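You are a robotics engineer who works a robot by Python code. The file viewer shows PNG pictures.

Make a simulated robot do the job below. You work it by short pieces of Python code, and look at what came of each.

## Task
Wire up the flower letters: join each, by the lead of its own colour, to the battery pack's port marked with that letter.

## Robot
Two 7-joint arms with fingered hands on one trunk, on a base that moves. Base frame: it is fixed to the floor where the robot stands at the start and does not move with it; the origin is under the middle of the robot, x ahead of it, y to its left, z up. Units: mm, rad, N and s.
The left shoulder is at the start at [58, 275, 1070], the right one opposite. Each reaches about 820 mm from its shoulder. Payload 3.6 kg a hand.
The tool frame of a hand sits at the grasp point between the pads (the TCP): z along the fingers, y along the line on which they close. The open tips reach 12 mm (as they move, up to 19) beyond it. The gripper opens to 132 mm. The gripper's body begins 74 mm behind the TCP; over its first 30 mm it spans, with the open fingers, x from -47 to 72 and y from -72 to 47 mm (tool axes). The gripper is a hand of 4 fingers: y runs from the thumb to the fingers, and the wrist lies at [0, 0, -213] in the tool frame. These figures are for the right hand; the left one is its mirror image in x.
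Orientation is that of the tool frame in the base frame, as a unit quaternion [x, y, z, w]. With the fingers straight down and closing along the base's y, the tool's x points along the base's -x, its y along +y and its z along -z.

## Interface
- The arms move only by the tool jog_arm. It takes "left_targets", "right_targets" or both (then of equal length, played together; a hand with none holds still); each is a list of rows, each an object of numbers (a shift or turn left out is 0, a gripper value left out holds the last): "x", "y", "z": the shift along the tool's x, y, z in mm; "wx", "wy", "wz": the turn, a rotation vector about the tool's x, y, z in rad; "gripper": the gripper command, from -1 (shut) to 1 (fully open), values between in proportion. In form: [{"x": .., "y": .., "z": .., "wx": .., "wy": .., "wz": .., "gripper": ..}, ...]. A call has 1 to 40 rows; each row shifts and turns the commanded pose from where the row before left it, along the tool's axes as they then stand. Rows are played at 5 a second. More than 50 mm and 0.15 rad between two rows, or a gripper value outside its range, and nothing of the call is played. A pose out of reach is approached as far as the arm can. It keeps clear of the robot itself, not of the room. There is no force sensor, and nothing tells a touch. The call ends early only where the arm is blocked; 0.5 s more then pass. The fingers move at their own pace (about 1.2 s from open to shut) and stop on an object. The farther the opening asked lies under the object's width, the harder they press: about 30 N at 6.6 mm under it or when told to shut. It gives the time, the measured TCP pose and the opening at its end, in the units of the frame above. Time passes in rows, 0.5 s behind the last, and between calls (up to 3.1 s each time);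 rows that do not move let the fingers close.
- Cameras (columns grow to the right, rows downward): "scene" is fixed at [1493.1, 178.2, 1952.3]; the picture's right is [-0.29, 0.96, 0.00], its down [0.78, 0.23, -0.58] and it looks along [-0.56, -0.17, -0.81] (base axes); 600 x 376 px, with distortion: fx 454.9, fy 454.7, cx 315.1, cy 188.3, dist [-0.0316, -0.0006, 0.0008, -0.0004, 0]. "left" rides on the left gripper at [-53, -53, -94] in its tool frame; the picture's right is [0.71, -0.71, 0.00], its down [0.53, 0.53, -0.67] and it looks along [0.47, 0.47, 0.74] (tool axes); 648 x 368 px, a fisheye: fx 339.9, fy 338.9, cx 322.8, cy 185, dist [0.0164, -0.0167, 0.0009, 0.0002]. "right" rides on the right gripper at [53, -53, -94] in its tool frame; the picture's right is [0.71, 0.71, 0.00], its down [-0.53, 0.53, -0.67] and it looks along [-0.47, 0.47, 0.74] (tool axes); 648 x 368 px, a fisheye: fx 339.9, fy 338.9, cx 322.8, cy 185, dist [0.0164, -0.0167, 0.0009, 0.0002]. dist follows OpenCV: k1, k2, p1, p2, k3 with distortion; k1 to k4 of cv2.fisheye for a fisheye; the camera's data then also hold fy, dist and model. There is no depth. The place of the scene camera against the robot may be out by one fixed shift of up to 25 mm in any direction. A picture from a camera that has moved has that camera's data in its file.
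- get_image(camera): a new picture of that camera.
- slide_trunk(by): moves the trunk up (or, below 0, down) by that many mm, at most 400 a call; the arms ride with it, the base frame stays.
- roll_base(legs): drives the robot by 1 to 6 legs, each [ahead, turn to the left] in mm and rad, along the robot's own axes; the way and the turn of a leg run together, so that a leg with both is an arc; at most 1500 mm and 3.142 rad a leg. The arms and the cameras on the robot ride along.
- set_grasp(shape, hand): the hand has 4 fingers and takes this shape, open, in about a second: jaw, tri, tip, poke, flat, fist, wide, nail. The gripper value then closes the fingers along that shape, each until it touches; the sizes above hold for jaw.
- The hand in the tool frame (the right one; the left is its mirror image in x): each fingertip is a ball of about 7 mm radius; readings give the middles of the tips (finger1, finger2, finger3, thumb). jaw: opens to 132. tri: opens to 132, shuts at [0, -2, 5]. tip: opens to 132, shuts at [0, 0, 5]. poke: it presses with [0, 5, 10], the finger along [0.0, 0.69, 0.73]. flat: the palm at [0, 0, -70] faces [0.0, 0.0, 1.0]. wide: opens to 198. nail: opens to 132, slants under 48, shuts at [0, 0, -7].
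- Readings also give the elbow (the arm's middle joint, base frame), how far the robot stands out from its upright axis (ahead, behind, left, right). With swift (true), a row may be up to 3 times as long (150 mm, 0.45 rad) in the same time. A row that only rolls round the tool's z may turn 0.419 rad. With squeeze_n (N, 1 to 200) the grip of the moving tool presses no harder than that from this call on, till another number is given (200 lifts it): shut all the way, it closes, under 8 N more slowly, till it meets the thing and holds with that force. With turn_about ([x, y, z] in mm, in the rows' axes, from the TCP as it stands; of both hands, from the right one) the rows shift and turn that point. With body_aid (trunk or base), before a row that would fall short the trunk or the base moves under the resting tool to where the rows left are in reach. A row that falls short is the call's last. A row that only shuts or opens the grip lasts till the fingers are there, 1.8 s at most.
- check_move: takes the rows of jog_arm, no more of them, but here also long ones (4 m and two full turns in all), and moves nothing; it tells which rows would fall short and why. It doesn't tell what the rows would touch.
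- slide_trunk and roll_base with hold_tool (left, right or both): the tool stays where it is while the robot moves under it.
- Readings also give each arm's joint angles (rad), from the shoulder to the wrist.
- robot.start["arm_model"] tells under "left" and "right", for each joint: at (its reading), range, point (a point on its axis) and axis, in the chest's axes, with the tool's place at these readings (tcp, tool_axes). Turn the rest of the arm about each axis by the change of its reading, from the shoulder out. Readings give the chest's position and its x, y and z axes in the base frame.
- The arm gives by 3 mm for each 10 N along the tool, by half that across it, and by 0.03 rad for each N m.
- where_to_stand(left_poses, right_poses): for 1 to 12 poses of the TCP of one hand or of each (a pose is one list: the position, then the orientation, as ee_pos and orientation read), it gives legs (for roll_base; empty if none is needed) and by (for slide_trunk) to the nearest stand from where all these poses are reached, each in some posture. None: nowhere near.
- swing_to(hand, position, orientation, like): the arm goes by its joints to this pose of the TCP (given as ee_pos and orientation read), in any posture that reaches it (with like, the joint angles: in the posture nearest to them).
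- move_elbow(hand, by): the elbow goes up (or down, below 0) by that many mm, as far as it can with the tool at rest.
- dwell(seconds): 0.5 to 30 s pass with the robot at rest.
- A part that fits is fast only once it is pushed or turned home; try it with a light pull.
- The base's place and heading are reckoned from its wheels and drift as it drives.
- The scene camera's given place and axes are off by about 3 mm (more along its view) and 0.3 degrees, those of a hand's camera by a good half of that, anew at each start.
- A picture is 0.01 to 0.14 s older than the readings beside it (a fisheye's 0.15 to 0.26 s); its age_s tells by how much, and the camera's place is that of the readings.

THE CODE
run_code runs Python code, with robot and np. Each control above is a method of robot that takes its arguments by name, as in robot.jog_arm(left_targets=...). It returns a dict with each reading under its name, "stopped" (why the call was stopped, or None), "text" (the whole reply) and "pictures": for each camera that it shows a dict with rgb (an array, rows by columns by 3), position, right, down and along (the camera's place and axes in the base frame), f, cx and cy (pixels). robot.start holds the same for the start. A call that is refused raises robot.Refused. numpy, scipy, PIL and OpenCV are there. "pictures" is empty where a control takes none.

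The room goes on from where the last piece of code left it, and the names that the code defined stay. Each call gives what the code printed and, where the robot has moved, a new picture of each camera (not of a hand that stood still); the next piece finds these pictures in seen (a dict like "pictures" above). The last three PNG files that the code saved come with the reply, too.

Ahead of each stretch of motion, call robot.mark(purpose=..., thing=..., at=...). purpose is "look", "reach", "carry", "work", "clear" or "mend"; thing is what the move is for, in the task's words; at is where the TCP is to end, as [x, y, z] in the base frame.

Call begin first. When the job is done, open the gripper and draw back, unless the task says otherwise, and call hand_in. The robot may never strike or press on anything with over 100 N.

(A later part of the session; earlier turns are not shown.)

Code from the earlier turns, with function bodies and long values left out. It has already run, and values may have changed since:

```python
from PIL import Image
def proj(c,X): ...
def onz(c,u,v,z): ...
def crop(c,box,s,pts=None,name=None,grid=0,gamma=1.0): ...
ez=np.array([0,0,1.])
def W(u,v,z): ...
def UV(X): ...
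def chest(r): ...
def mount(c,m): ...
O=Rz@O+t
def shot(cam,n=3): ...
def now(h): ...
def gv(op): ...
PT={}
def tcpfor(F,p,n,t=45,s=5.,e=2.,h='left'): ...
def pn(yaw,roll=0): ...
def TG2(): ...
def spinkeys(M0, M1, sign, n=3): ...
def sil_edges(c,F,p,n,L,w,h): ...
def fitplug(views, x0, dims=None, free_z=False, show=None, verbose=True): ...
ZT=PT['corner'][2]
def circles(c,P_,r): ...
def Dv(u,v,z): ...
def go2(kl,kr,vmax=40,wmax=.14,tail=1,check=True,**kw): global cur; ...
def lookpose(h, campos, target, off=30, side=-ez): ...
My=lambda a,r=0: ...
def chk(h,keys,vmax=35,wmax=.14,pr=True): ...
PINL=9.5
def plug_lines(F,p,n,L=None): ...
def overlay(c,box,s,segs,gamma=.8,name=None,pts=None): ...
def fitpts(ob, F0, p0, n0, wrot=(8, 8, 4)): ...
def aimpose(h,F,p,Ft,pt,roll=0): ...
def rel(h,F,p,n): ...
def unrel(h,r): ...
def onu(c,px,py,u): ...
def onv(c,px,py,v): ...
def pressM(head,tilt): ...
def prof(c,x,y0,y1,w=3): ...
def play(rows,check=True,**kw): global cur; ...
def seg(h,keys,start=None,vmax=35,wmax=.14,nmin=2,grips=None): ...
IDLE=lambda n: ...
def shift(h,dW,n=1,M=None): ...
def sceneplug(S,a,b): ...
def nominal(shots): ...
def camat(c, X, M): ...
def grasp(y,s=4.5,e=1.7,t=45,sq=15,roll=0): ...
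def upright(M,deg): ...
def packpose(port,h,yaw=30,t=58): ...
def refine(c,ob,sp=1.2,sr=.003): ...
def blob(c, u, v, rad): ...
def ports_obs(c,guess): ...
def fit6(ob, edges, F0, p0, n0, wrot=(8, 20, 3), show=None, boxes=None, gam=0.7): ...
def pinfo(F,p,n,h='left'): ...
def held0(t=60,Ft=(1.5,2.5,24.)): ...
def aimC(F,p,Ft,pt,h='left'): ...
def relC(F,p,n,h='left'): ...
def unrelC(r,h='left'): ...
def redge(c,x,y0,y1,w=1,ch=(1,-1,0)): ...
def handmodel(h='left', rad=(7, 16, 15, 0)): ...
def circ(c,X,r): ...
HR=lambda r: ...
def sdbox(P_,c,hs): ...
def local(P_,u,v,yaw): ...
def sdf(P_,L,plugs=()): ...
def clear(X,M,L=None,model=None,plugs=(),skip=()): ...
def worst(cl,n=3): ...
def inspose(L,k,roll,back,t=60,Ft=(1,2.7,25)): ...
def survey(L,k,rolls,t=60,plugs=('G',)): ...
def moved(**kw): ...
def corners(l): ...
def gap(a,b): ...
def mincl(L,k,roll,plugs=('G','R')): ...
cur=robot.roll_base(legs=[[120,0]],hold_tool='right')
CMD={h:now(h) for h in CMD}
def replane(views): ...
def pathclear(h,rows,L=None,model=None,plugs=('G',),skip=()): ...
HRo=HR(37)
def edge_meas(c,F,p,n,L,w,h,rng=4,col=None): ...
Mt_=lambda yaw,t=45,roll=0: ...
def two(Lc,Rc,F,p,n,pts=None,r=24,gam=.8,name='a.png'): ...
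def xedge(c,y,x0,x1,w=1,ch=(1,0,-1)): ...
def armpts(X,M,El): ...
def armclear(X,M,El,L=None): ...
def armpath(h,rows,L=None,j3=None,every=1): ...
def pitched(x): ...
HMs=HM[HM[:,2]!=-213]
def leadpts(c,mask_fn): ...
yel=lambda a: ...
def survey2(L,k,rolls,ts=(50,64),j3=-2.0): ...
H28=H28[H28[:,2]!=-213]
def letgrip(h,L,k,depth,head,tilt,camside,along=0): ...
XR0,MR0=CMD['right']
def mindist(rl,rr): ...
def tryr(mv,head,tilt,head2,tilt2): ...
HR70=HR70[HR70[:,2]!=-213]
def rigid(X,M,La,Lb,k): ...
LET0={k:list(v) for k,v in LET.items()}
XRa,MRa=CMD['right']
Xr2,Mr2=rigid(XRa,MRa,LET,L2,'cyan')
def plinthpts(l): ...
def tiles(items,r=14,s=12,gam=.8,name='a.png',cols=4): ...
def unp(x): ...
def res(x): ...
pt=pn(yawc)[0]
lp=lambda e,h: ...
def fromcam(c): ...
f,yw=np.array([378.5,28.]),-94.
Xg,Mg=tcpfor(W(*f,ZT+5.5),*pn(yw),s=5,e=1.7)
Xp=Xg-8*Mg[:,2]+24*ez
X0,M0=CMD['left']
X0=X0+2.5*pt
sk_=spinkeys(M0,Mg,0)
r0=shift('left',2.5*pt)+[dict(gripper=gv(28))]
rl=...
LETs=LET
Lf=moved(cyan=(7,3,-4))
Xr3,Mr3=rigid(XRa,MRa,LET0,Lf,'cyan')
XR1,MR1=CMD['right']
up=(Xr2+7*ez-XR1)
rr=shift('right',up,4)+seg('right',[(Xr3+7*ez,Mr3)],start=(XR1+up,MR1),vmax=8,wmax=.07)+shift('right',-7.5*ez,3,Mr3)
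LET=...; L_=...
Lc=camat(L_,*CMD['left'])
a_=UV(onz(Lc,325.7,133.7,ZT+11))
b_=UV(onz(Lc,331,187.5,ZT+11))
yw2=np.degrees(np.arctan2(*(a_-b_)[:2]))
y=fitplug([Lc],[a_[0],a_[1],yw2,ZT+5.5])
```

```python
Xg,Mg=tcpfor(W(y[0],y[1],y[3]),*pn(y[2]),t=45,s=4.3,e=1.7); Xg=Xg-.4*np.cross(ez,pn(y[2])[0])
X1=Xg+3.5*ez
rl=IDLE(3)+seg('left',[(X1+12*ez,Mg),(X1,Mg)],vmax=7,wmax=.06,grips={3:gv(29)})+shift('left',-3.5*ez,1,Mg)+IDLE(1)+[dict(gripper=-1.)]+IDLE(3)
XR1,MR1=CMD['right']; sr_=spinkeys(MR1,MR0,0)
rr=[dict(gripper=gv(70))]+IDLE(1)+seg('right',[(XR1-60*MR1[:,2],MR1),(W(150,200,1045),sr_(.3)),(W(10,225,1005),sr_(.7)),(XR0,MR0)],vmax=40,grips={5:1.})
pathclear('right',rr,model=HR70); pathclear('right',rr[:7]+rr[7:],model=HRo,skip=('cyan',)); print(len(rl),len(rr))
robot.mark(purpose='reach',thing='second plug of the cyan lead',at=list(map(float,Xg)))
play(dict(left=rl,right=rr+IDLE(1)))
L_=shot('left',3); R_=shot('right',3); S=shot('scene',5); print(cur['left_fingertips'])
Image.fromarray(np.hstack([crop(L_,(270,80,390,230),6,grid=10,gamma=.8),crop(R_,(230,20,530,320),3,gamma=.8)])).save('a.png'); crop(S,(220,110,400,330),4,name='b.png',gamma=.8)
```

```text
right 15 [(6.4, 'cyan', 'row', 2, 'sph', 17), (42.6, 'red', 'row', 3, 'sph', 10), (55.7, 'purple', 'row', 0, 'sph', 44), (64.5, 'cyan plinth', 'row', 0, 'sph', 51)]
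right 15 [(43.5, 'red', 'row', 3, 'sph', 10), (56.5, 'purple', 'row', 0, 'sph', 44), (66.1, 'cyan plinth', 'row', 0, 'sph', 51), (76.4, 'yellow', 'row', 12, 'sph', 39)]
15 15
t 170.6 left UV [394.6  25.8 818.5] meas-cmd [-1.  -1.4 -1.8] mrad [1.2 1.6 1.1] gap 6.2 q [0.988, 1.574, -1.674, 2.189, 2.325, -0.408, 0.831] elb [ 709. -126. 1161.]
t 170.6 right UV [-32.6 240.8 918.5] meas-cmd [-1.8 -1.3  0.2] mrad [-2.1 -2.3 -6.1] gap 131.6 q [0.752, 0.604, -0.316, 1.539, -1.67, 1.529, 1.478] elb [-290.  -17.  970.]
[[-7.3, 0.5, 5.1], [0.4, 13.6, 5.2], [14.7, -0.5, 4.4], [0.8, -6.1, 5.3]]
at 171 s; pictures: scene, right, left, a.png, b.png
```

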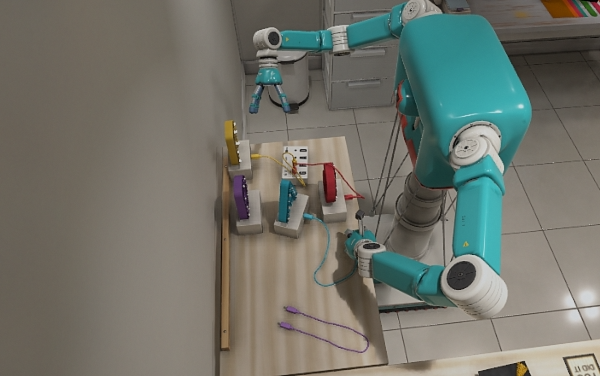

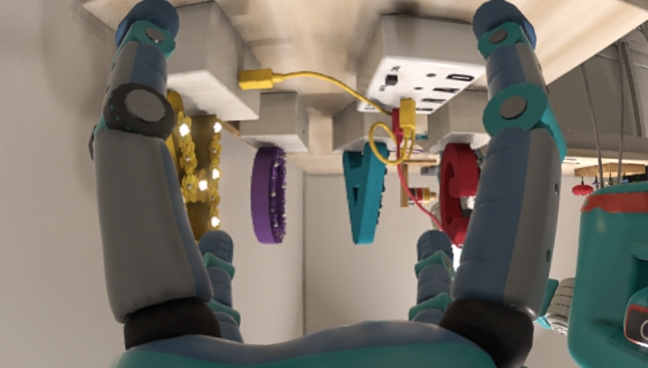

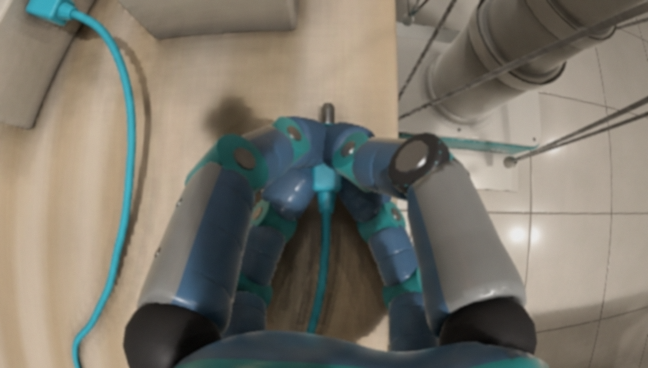

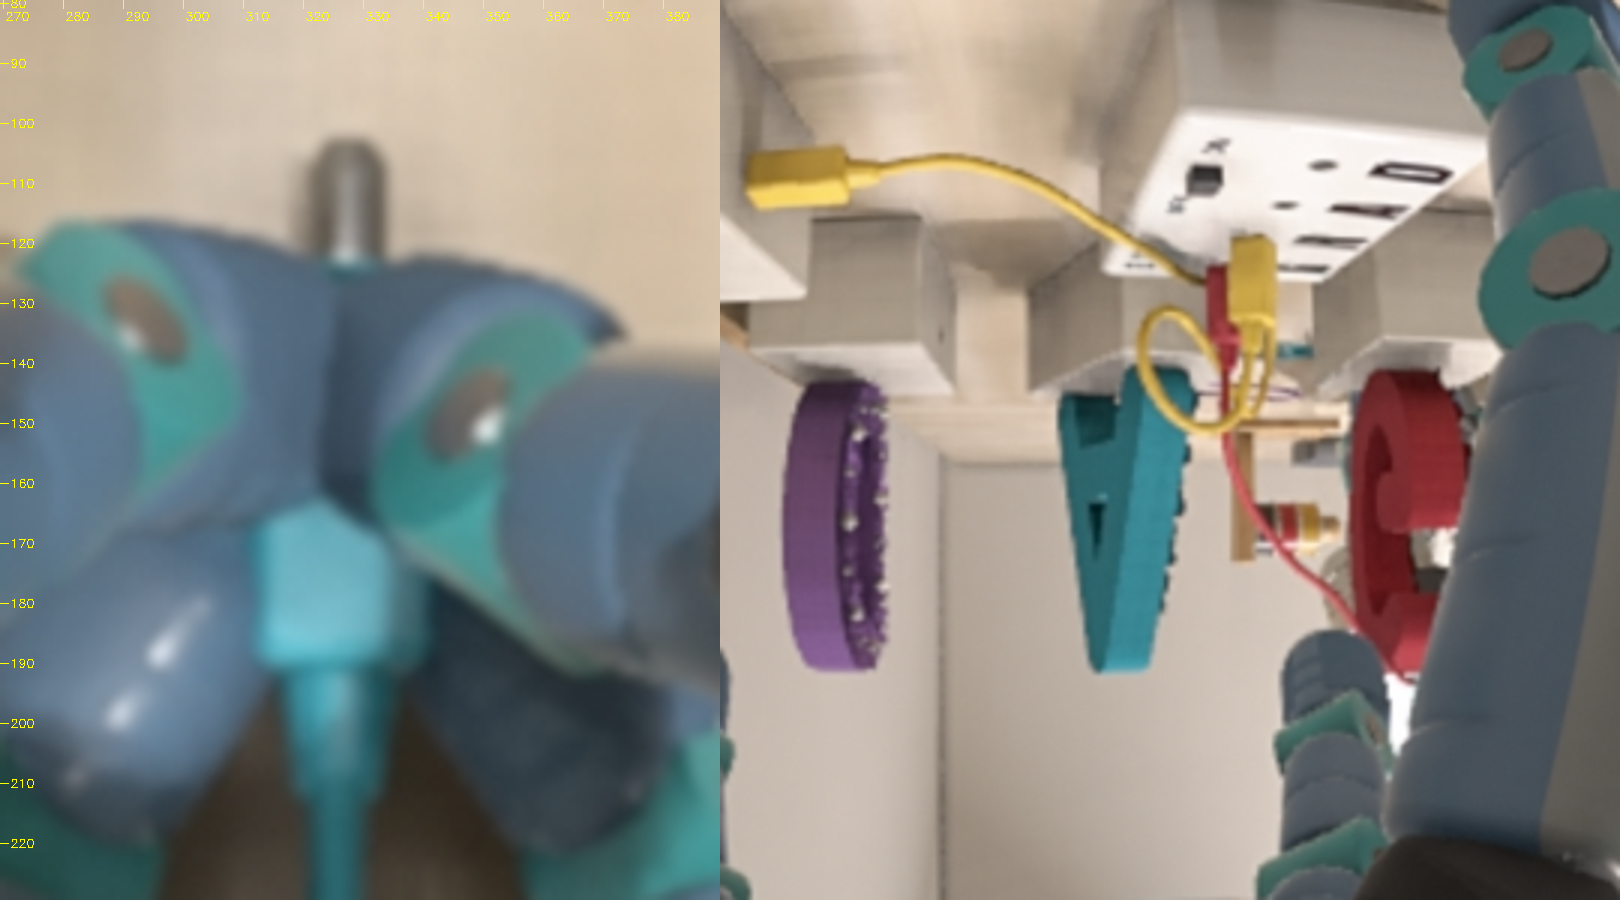

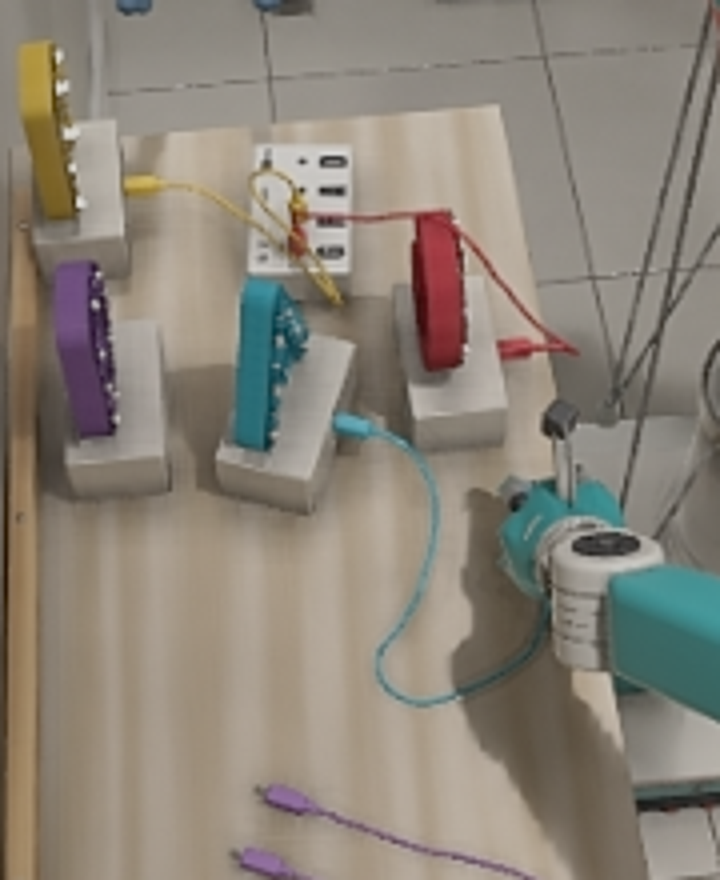

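```python
X0,M0=CMD['left']; Xe,Me=packpose(PT['A'],50,yaw=30,t=54)
sk_=spinkeys(M0,Me,0)
keys=[(X0+Dv(4,6,45),M0),(W(400,95,955),sk_(.1)),(W(335,142,1030),sk_(.3)),(W(200,152,1032),sk_(.65)),(W(118,158,990),sk_(.95)),(Xe,Me)]
rows=seg('left',keys,vmax=36,wmax=.13)+IDLE(2)
pathclear('left',rows,model=HMs,plugs=('G','R')); armpath('left',rows); ok=play(dict(left=rows),check='only')
if ok:
    robot.mark(purpose='carry',thing='second cyan plug to port A of the battery pack',at=list(map(float,Xe)))
    play(dict(left=rows),check=False)
    L_=shot('left',5); R_=shot('right',5); S=shot('scene',4); print(cur['left_fingertips'])
    Image.fromarray(np.hstack([crop(R_,(290,40,500,330),3,gamma=.8),crop(S,(220,70,400,288),4,gamma=.8)[:870]])).save('b.png')
    Image.fromarray(np.hstack([crop(L_,(285,90,365,230),7,gamma=.7,grid=10),crop(R_,(385,150,465,230),980/80,gamma=.7,grid=5)[:980]])).save('a.png')
```

```text
left 23 [(16.5, 'table', 'row', 0, 'sph', 17), (33.7, 'plugR', 'row', 20, 'sph', 34), (41.0, 'cyan', 'row', 10, 'sph', 17), (48.7, 'red plinth', 'row', 0, 'sph', 0)]
arm [(116.3, 'red', 20), (116.3, 'red', 21)] q min [ 1.   0.1 -1.7  1.6  1.3 -1.6  0.8] max [ 2.1  1.7 -1.7  2.3  2.4 -0.4  1.9]
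ok 23
t 175.9 left UV [100.4 158.2 916.5] meas-cmd [-0.5 -0.5 -1.2] mrad [-2.8  3.5 -0. ] gap 6.4 q [1.967, 0.11, -1.777, 1.576, 1.415, -1.447, 1.625] elb [ 287.   55. 1236.]
[[-7.3, 0.5, 5.1], [-0.1, 12.9, 3.5], [14.7, -0.5, 4.4], [0.6, -4.0, 4.0]]
at 176 s; pictures: scene, left, b.png, a.png
```

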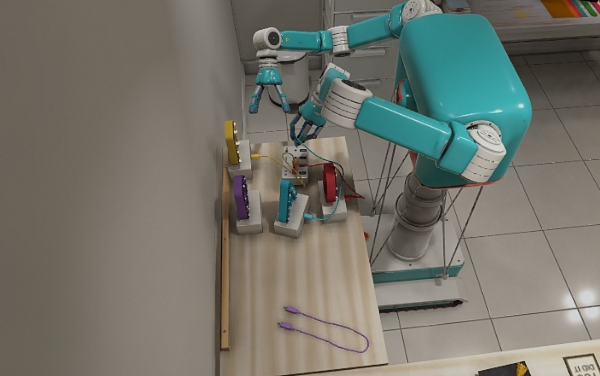

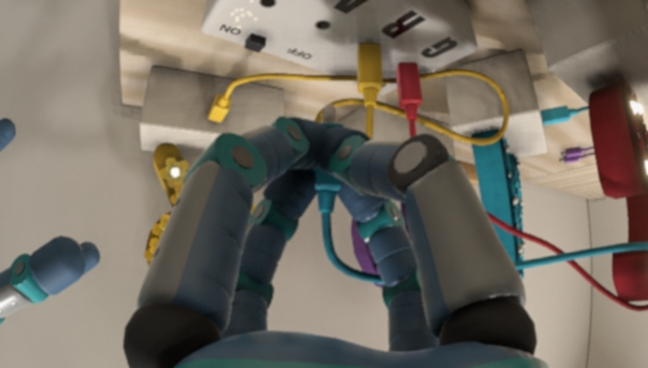

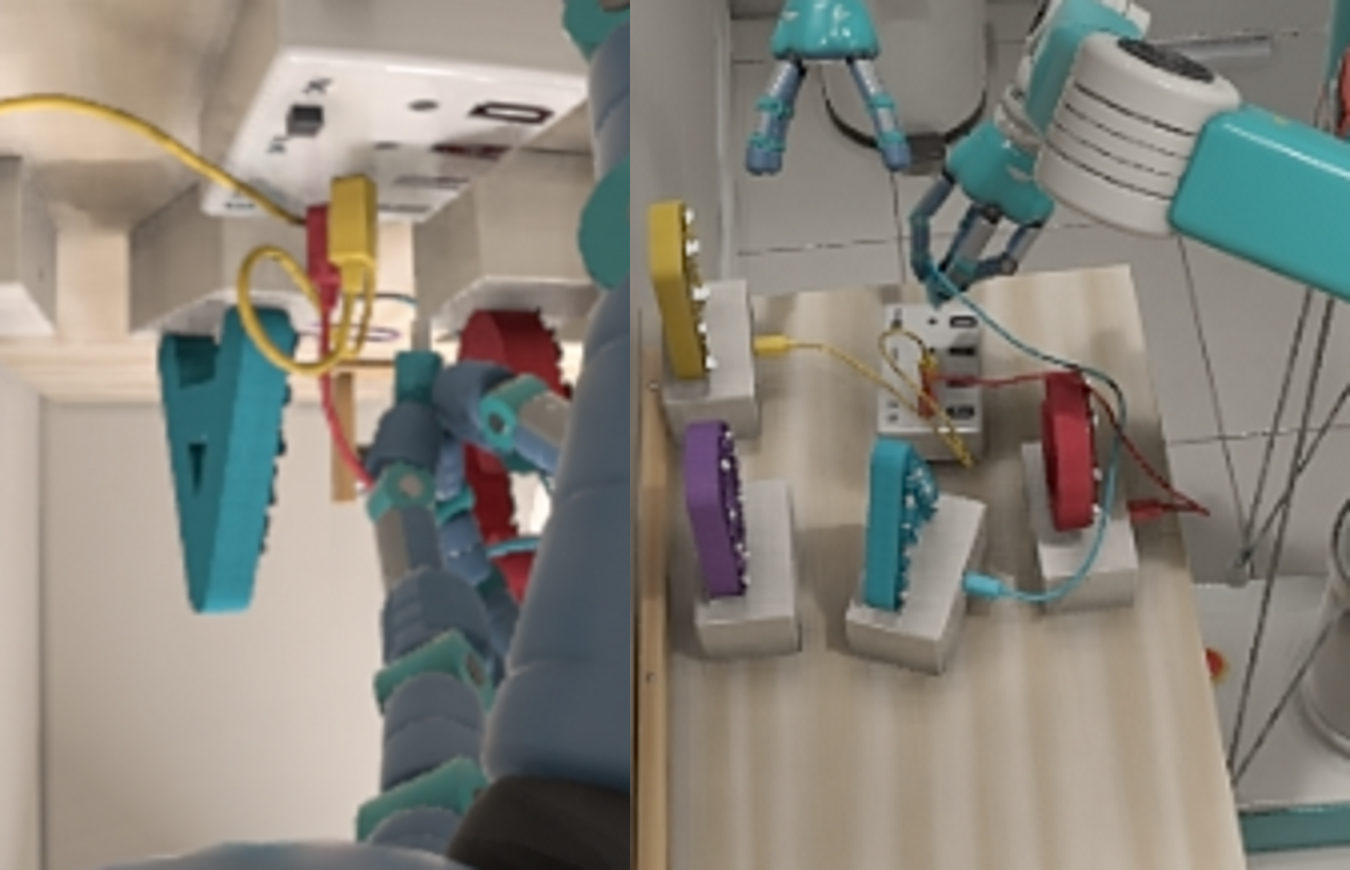

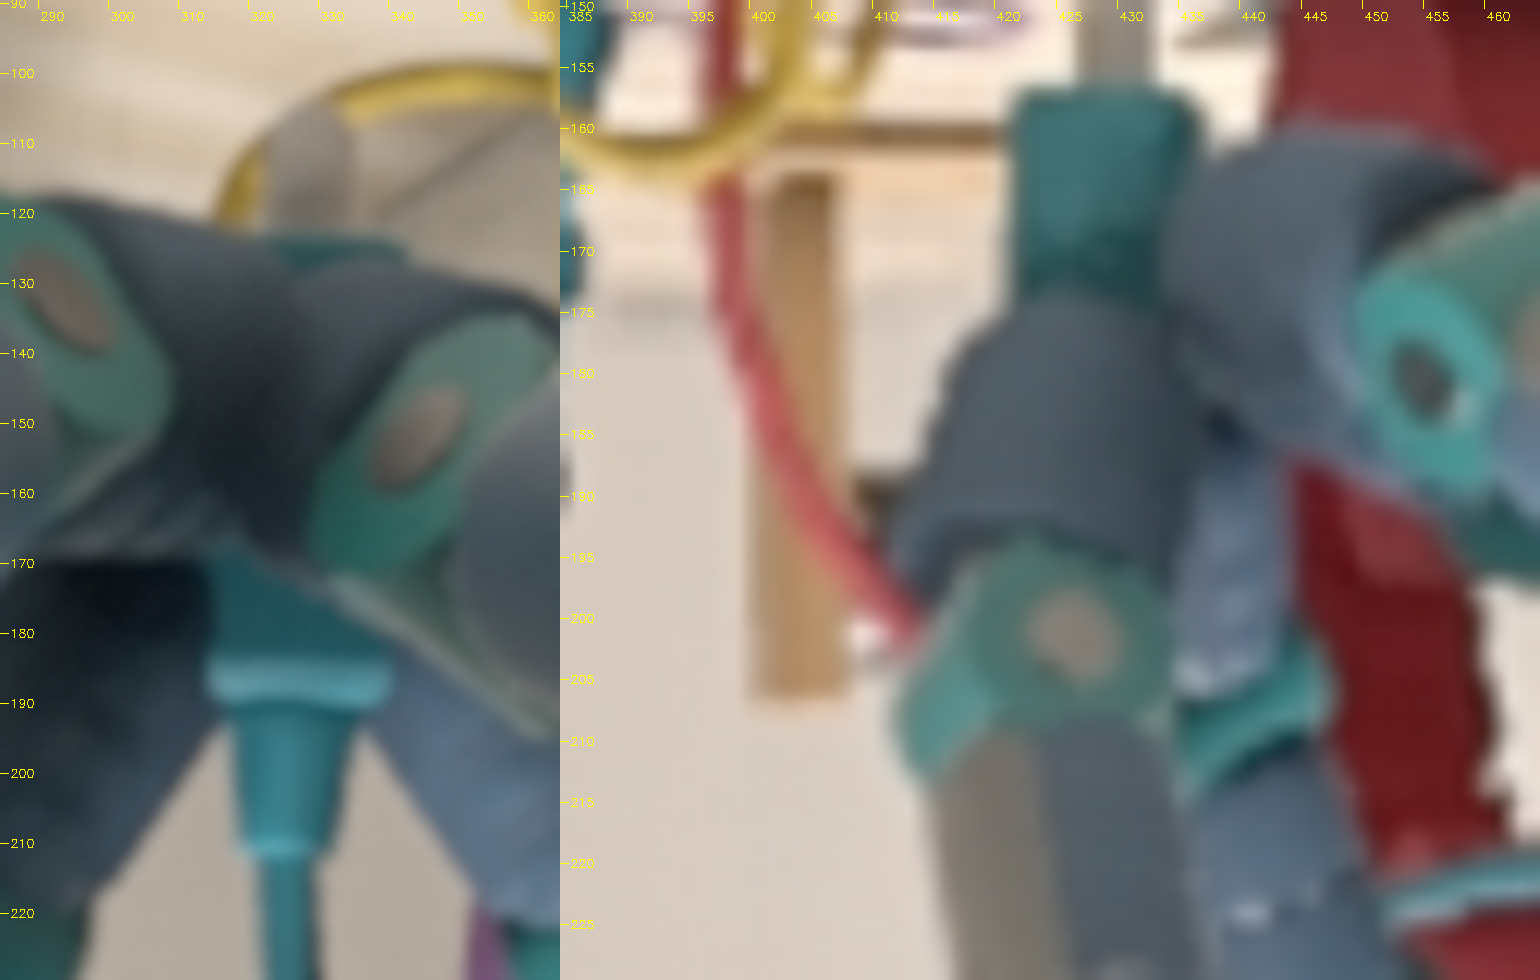

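```python
Lc=camat(L_,*CMD['left']); Rc=camat(R_,*CMD['right'])
Rc=refine(Rc,ports_obs(Rc,{'A':(420,87,5),'D':(432,73.5,5)}))
print(proj(Lc,W(*PT['A'])),blob(Lc,323,24,9))
Lr=refine(Lc,ports_obs(Lc,{'A':(323,24,9)}),sp=2,sr=.004); print(UV(O+Lr['position']-Lc['position']))
crop(R_,(405,135,445,175),16,gamma=.7,grid=5,name='b.png')
ob=[(Lr,(PINL,0,0),329,105.5,(.6,1.2)),(Lr,(0,0,5.3),329,123.7,(3,.8)),(Lr,(-25.5,0,5.3),327.3,184.5,1.),(Lr,(-34.5,0,0),325.7,211.5,.7),(Rc,(0,0,0),429.3,157.2,(.6,.6)),(Rc,(6,0,0),429.9,150.5,(.4,3))]
ob=[(c,q,u,v,np.array(s)) for c,q,u,v,s in ob]
ed=[(Rc,421.3,162,.6),(Rc,421.2,172,.6),(Rc,437.3,160,.8)]
F,p,n=fit6(ob,ed,*held0(52,(1,0,23)),show=[Lr,Rc]); pinfo(F,p,n)
```

```text
refine [0.5 0.2 0.1] [0.1 1.  0.3] res px [ 0.1 -0.1 -0.1  0.1]
[[324.7  20.3]] [322.4  24.6]
refine [ 1.  -1.7 -0.9] [1.3 0.6 0.3] res px [ 0. -0.]
[ 0.2 -1.5 -1.5]
res [ 0.2 -0.4  0.1 -3.  -0.2  1.6  0.   1.3  0.5  0.4 -1.3 -0.2  0.4  0.  -0.7  0.6  0.1 -0.2] sd [0.2 0.2 0.2 2.2 1.5 0.5]
F [108.  167.  896.7] tip [108.2 166.9 887.2] dir [   2.5   -1.7 -100. ] | in hand t 53.9 yaw -1.7 F tool [-1.2 -3.9 23.3]
at 176 s; pictures: b.png, a.png
```

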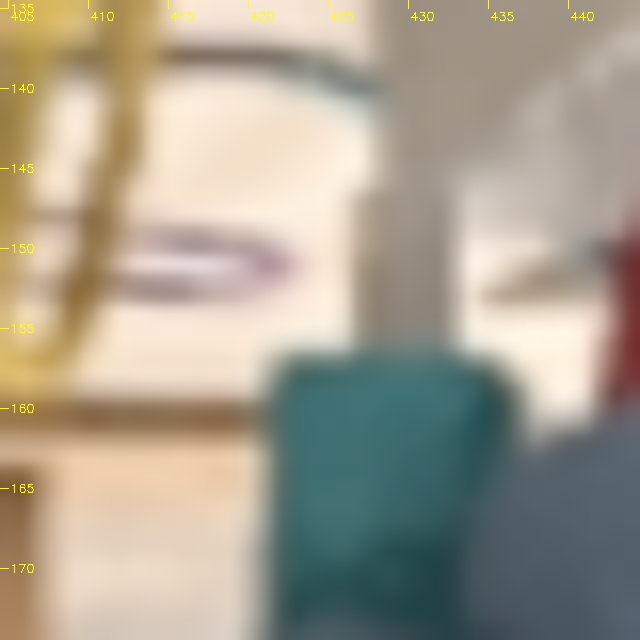

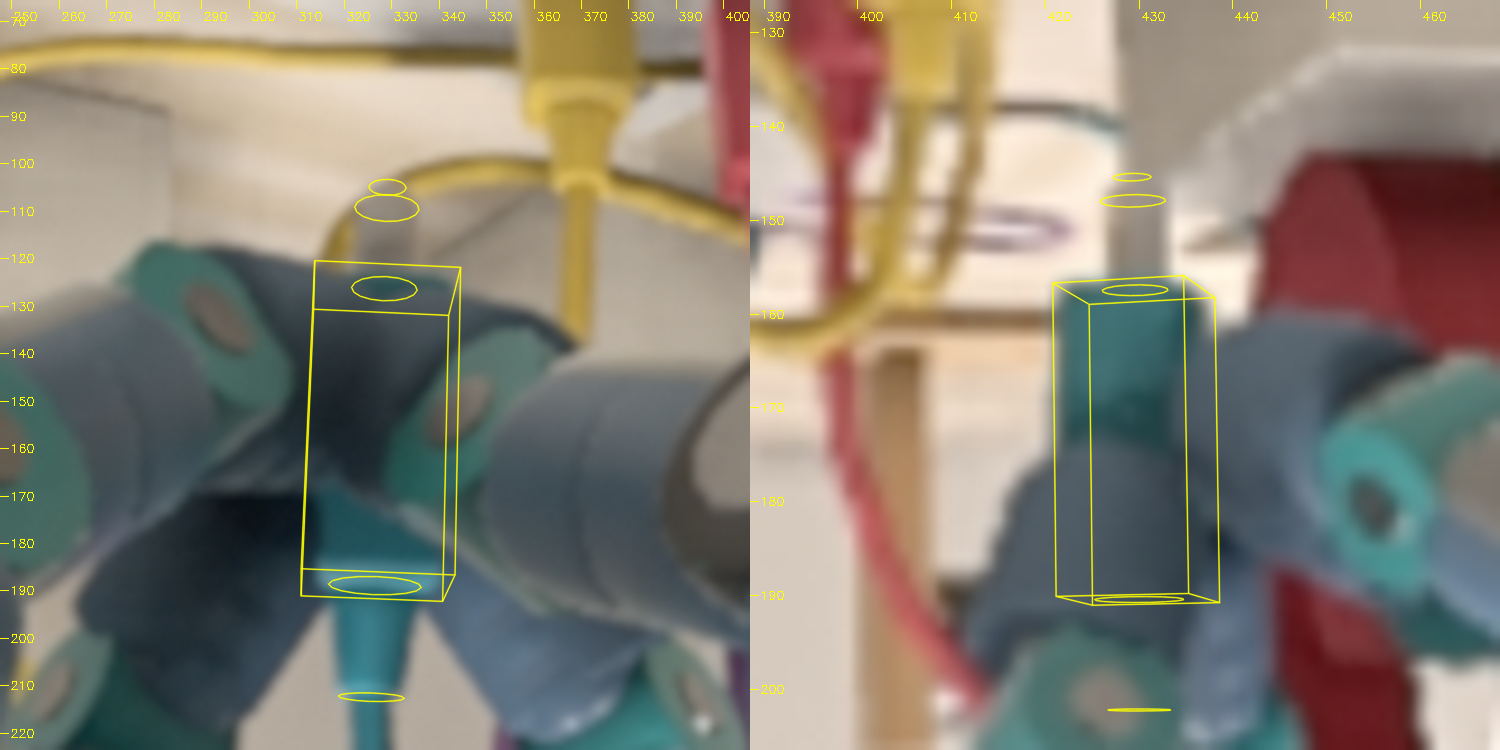

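```python
RELc=relC(F,p,n); port=W(*PT['A']); pt=-ez
Xa,Ma=aimC(F,p,port-(PINL+1+4)*pt,pt); Xb,Mb=aimC(F,p,port,pt)
print(worst(clear(Xa,Ma,model=HMs,plugs=('G','R'))),worst(clear(Xb,Mb,model=HMs,plugs=('G','R'))))
rows=seg('left',[(Xa+14*ez+Dv(-1,-1,0),Ma),(Xa,Ma)],vmax=12,wmax=.06)+IDLE(2)
play(dict(left=rows))
L_=shot('left',5); R_=shot('right',5); S=shot('scene',4)
Lc=camat(L_,*CMD['left']); Rc=camat(R_,*CMD['right'])
Rc=refine(Rc,ports_obs(Rc,{'D':(432,73.5,5)}))
F,p,n=unrelC(RELc); Lq=mount(Lc,np.array([1,-1.7,-.9,.0013,.0006,.0003])); two(Lq,Rc,F,p,n,np.array([W(*PT[k]) for k in 'AD']),r=28)
crop(S,(260,110,380,240),6,gamma=.8,name='b.png')
```

```text
[(8.2, 'plugR', 37), (19.6, 'pack', 0), (28.2, 'switch', 0)] [(4.9, 'plugR', 36), (5.1, 'pack', 0), (17.0, 'switch', 17)]
t 177.8 left UV [101.5 164.4 874.5] meas-cmd [-0.4 -0.  -1.4] mrad [-0.5  2.5  1.6] gap 6.3 q [1.89, 0.07, -1.834, 1.538, 1.33, -1.398, 1.672] elb [ 285.   60. 1208.]
refine [ 0.4  0.2 -0.1] [-0.3  0.7  0.3] res px [0. 0.]
at 178 s; pictures: scene, left, a.png, b.png
```

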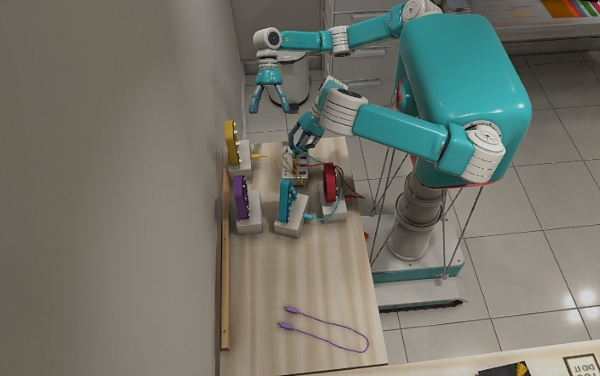

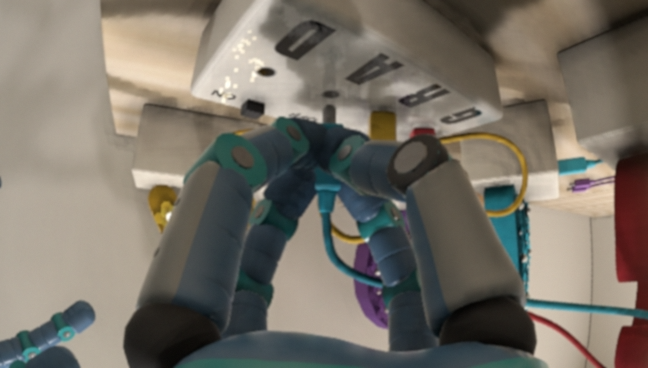

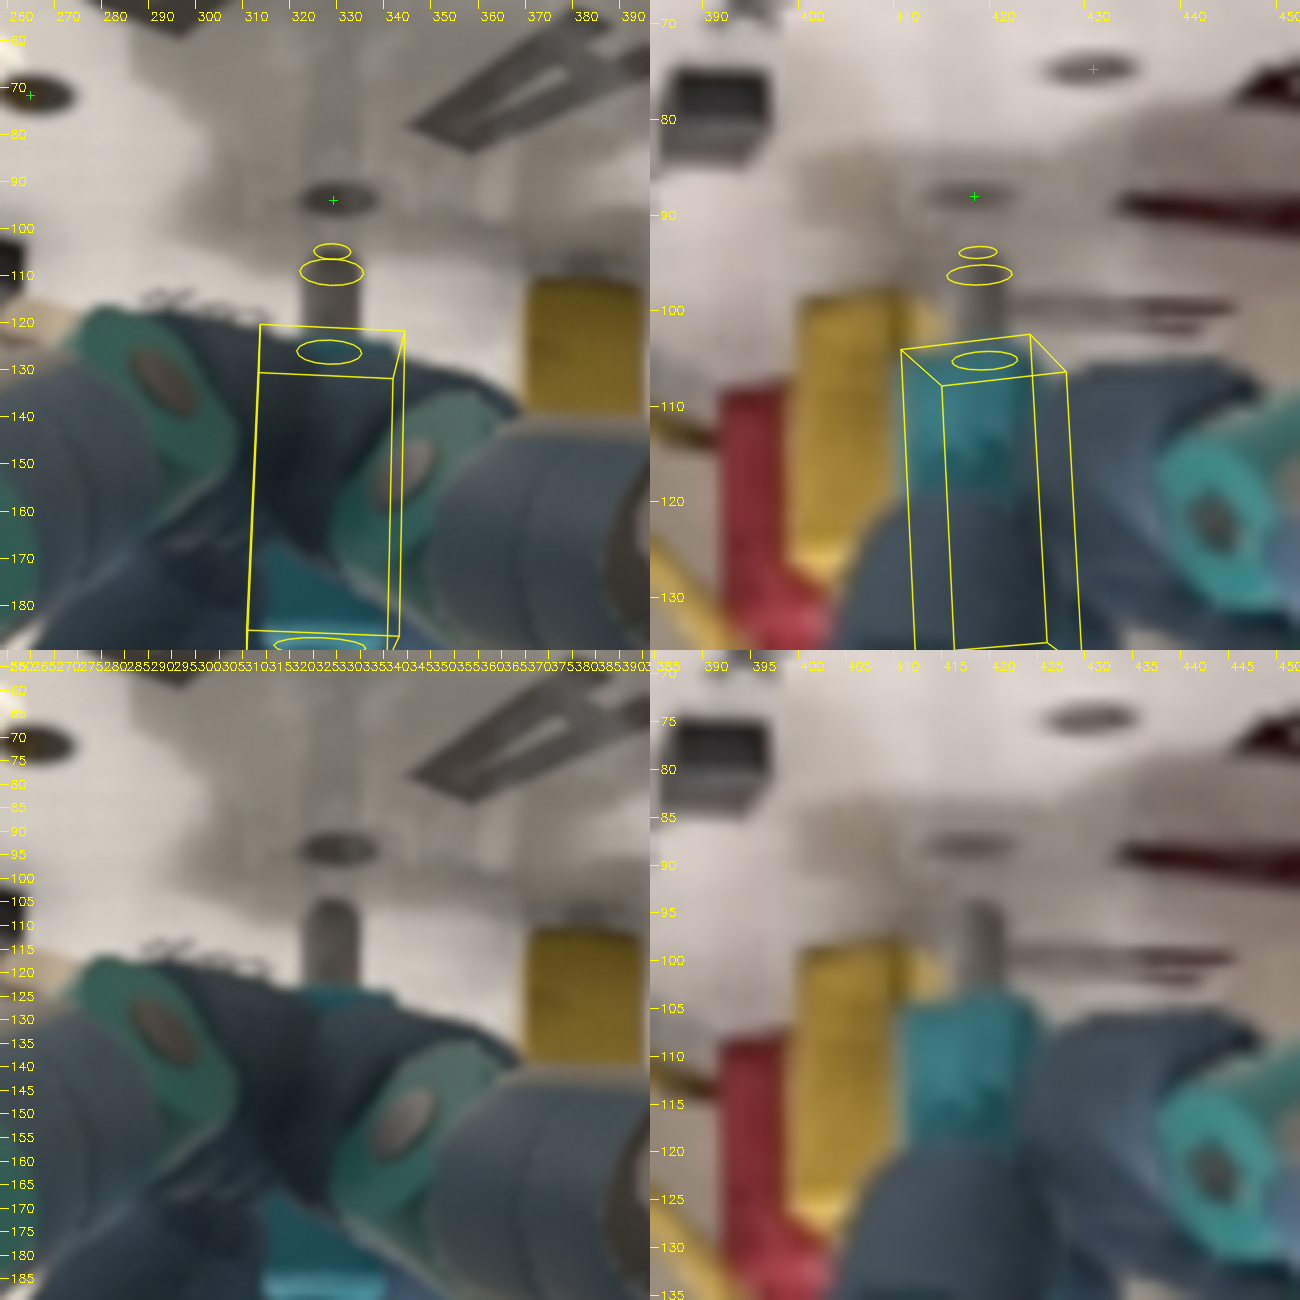

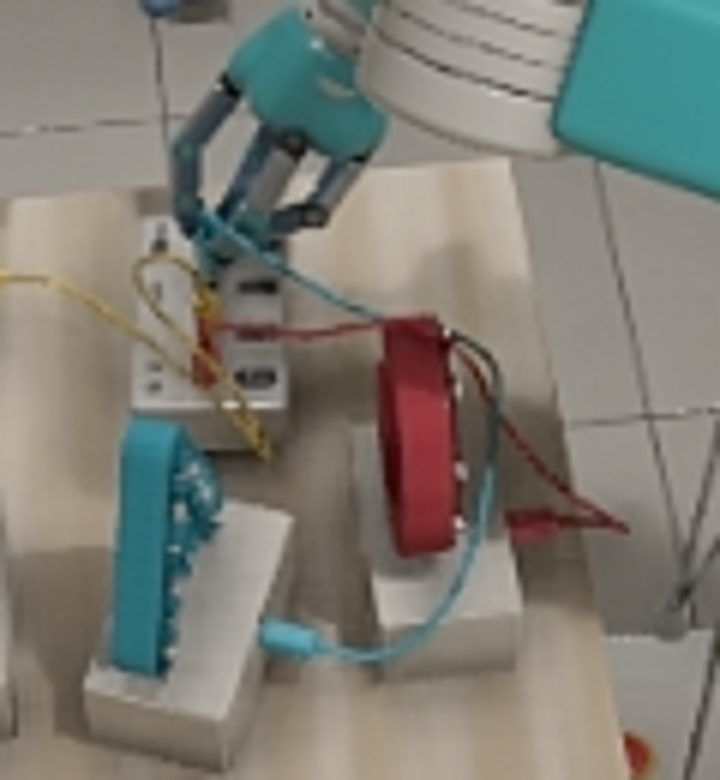

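```python
robot.mark(purpose='work',thing='push the cyan plug into port A',at=list(map(float,CMD['left'][0]-14.5*ez)))
play(dict(left=shift('left',Dv(.55,.1,-2.5))+shift('left',-12*ez,4)+shift('left',-6.5*ez,3)+IDLE(2)))
L_=shot('left',4); R_=shot('right',5); S=shot('scene',4)
Lc=camat(L_,*now('left')); Rc=camat(R_,*CMD['right'])
Rc=refine(Rc,ports_obs(Rc,{'D':(431,74.5,5)}))
Lr=refine(Lc,ports_obs(Lc,{k:(*proj(Lc,W(*PT[k]))[0]+[-2,4],13) for k in 'D'}),sp=2,sr=.004)
two(Lr,Rc,port,-ez,n,np.array([W(*PT[k]) for k in 'AD']),r=28)
crop(R_,(290,40,500,330),3,gamma=.8,name='b.png')
```

```text
t 180.3 left UV [101.1 163.8 857.6] meas-cmd [-1.3 -0.7  2.7] mrad [-2.9 -3.3  4.5] gap 6.5 q [1.84, 0.051, -1.836, 1.515, 1.285, -1.414, 1.679] elb [ 284.   63. 1192.]
refine [ 1.1  0.6 -0.2] [-0.8  1.7  0.9] res px [0.1 0. ]
refine [ 0.8 -0.1  0.1] [0.  0.4 0.1] res px [ 0. -0.]
at 180 s; pictures: scene, left, a.png, b.png
```

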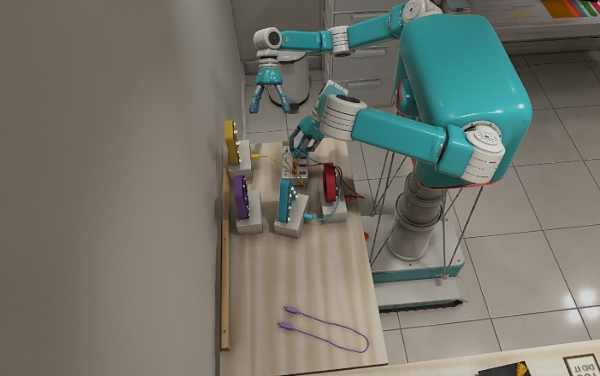

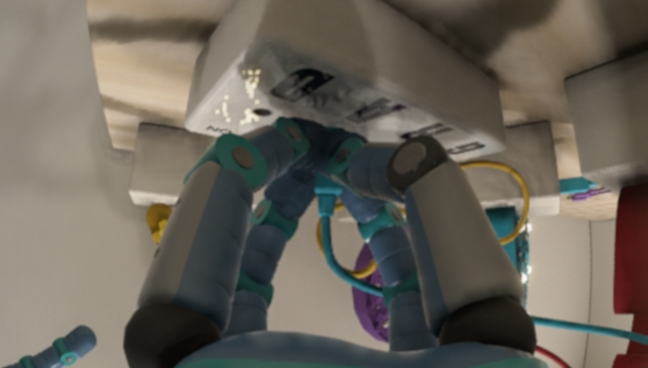

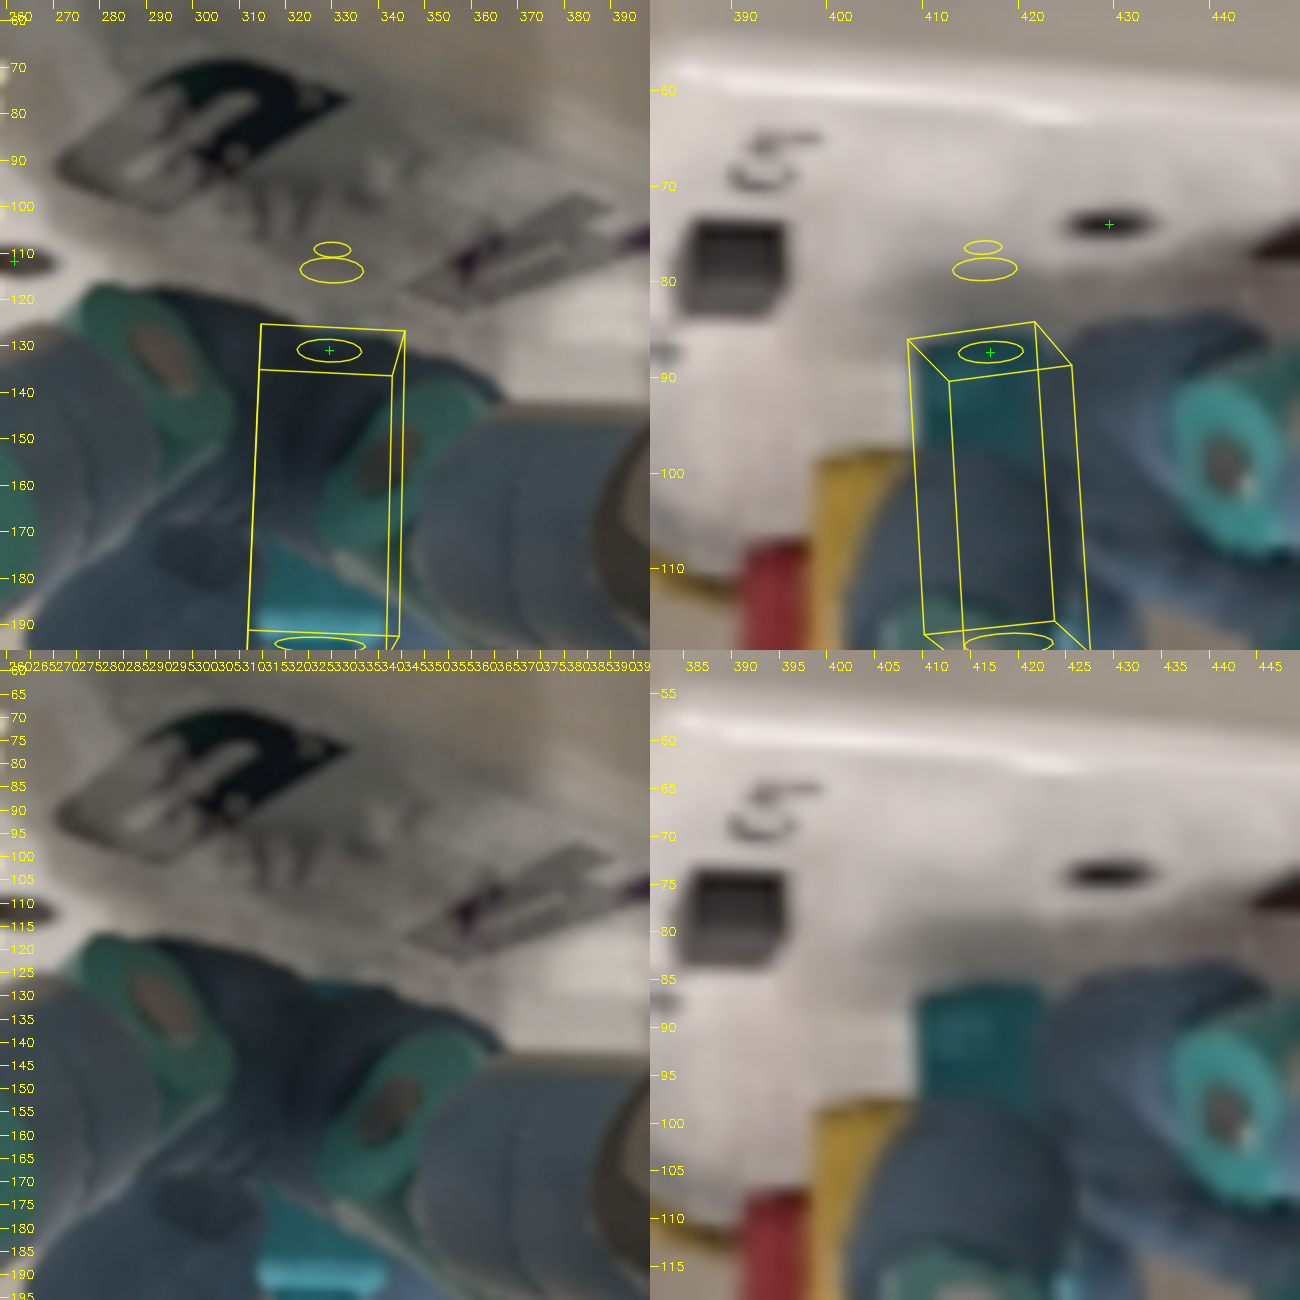

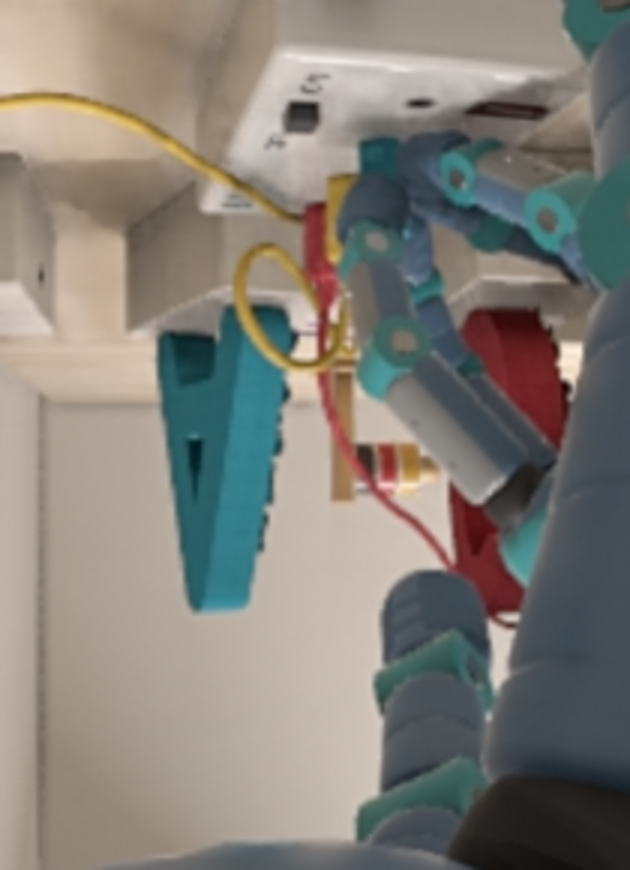

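```python
R0=R_
robot.mark(purpose='work',thing='light pull on the cyan plug in port A',at=list(map(float,CMD['left'][0]+8*ez)))
play(dict(left=shift('left',8*ez,3)+IDLE(2)))
R_=shot('right',5); S=shot('scene',8)
for c in (R0,R_): print([redge(c,x,81,92,1,(-1,1,0)) for x in (413,416,419)],blob(c,430,74,5))
Image.fromarray(np.hstack([crop(c,(390,65,450,125),11,gamma=.7,grid=10) for c in (R0,R_)])).save('a.png')
crop(S,(215,110,400,365),4,name='b.png',gamma=.8,grid=10)
ch=chest(cur)
for du in (130,145,160):
    print(du); survey2(moved(purple=(du,24,0)),'purple',(0,12))
```

```text
t 181.8 left UV [102.5 164.8 860.5] meas-cmd [ 0.   0.2 -2.4] mrad [4.1 4.6 0.1] gap 6.5 q [1.843, 0.065, -1.829, 1.527, 1.288, -1.412, 1.672] elb [ 288.   67. 1192.]
[86.27, 85.78, 85.32] [429.5  74. ]
[87.39, 87.1, 86.7] [429.2  74.9]
130
 roll 0 [(50, [(14.0, 'cyan plinth', 44), (19.3, 'cyan', 44)], (59.0, 'cyan'), array([ 1.5,  1.1, -2. ,  1.9, -2.9,  0.9,  1.2])), (64, [(8.4, 'cyan plinth', 48), (14.5, 'cyan', 44)], (38.2, 'red'), array([ 1.4,  1. , -2. ,  1.9,  3. ,  1.1,  1.4]))]
 roll 12 [(50, [(17.5, 'cyan plinth', 44), (23.9, 'cyan', 44)], (85.5, 'cyan'), array([ 1.5,  1.1, -2. ,  1.9, -3. ,  0.7,  1.4])), (64, [(13.2, 'cyan plinth', 47), (16.4, 'cyan', 44)], (58.4, 'red'), array([ 1.4,  1.1, -2. ,  1.9,  2.9,  1. ,  1.7]))]
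145
 roll 0 [(50, [(27.9, 'cyan plinth', 44), (29.2, 'purple', 0)], (72.2, 'cyan'), array([ 1.5,  1.1, -2. ,  1.9, -2.9,  0.8,  1.2])), (64, [(21.6, 'cyan plinth', 49), (25.6, 'table', 27)], (53.2, 'red'), array([ 1.4,  1.1, -2. ,  1.9,  3. ,  1. ,  1.4]))]
 roll 12 [(50, [(29.2, 'purple', 0), (30.8, 'table', 22)], (99.3, 'cyan'), array([ 1.5,  1.2, -2. ,  1.9, -3. ,  0.6,  1.4])), (64, [(19.2, 'table', 27), (27.0, 'cyan plinth', 47)], (73.3, 'red'), array([ 1.4,  1.1, -2. ,  1.9,  2.9,  0.9,  1.7]))]
160
 roll 0 [(50, [(29.2, 'purple', 0), (34.1, 'table', 18)], (86.1, 'cyan'), array([ 1.5,  1.1, -2. ,  1.9, -2.9,  0.8,  1.2])), (64, [(25.6, 'table', 27), (32.6, 'purple', 0)], (68.0, 'red'), array([ 1.4,  1.1, -2. ,  1.9,  3. ,  1. ,  1.4]))]
 roll 12 [(50, [(29.2, 'purple', 0), (30.8, 'table', 22)], (113.4, 'cyan'), array([ 1.5,  1.2, -2. ,  1.9, -3. ,  0.6,  1.4])), (64, [(19.2, 'table', 27), (32.6, 'purple', 0)], (82.2, 'table'), array([ 1.3,  1.2, -2. ,  1.9,  2.8,  0.9,  1.7]))]
at 182 s; pictures: scene, a.png, b.png
```

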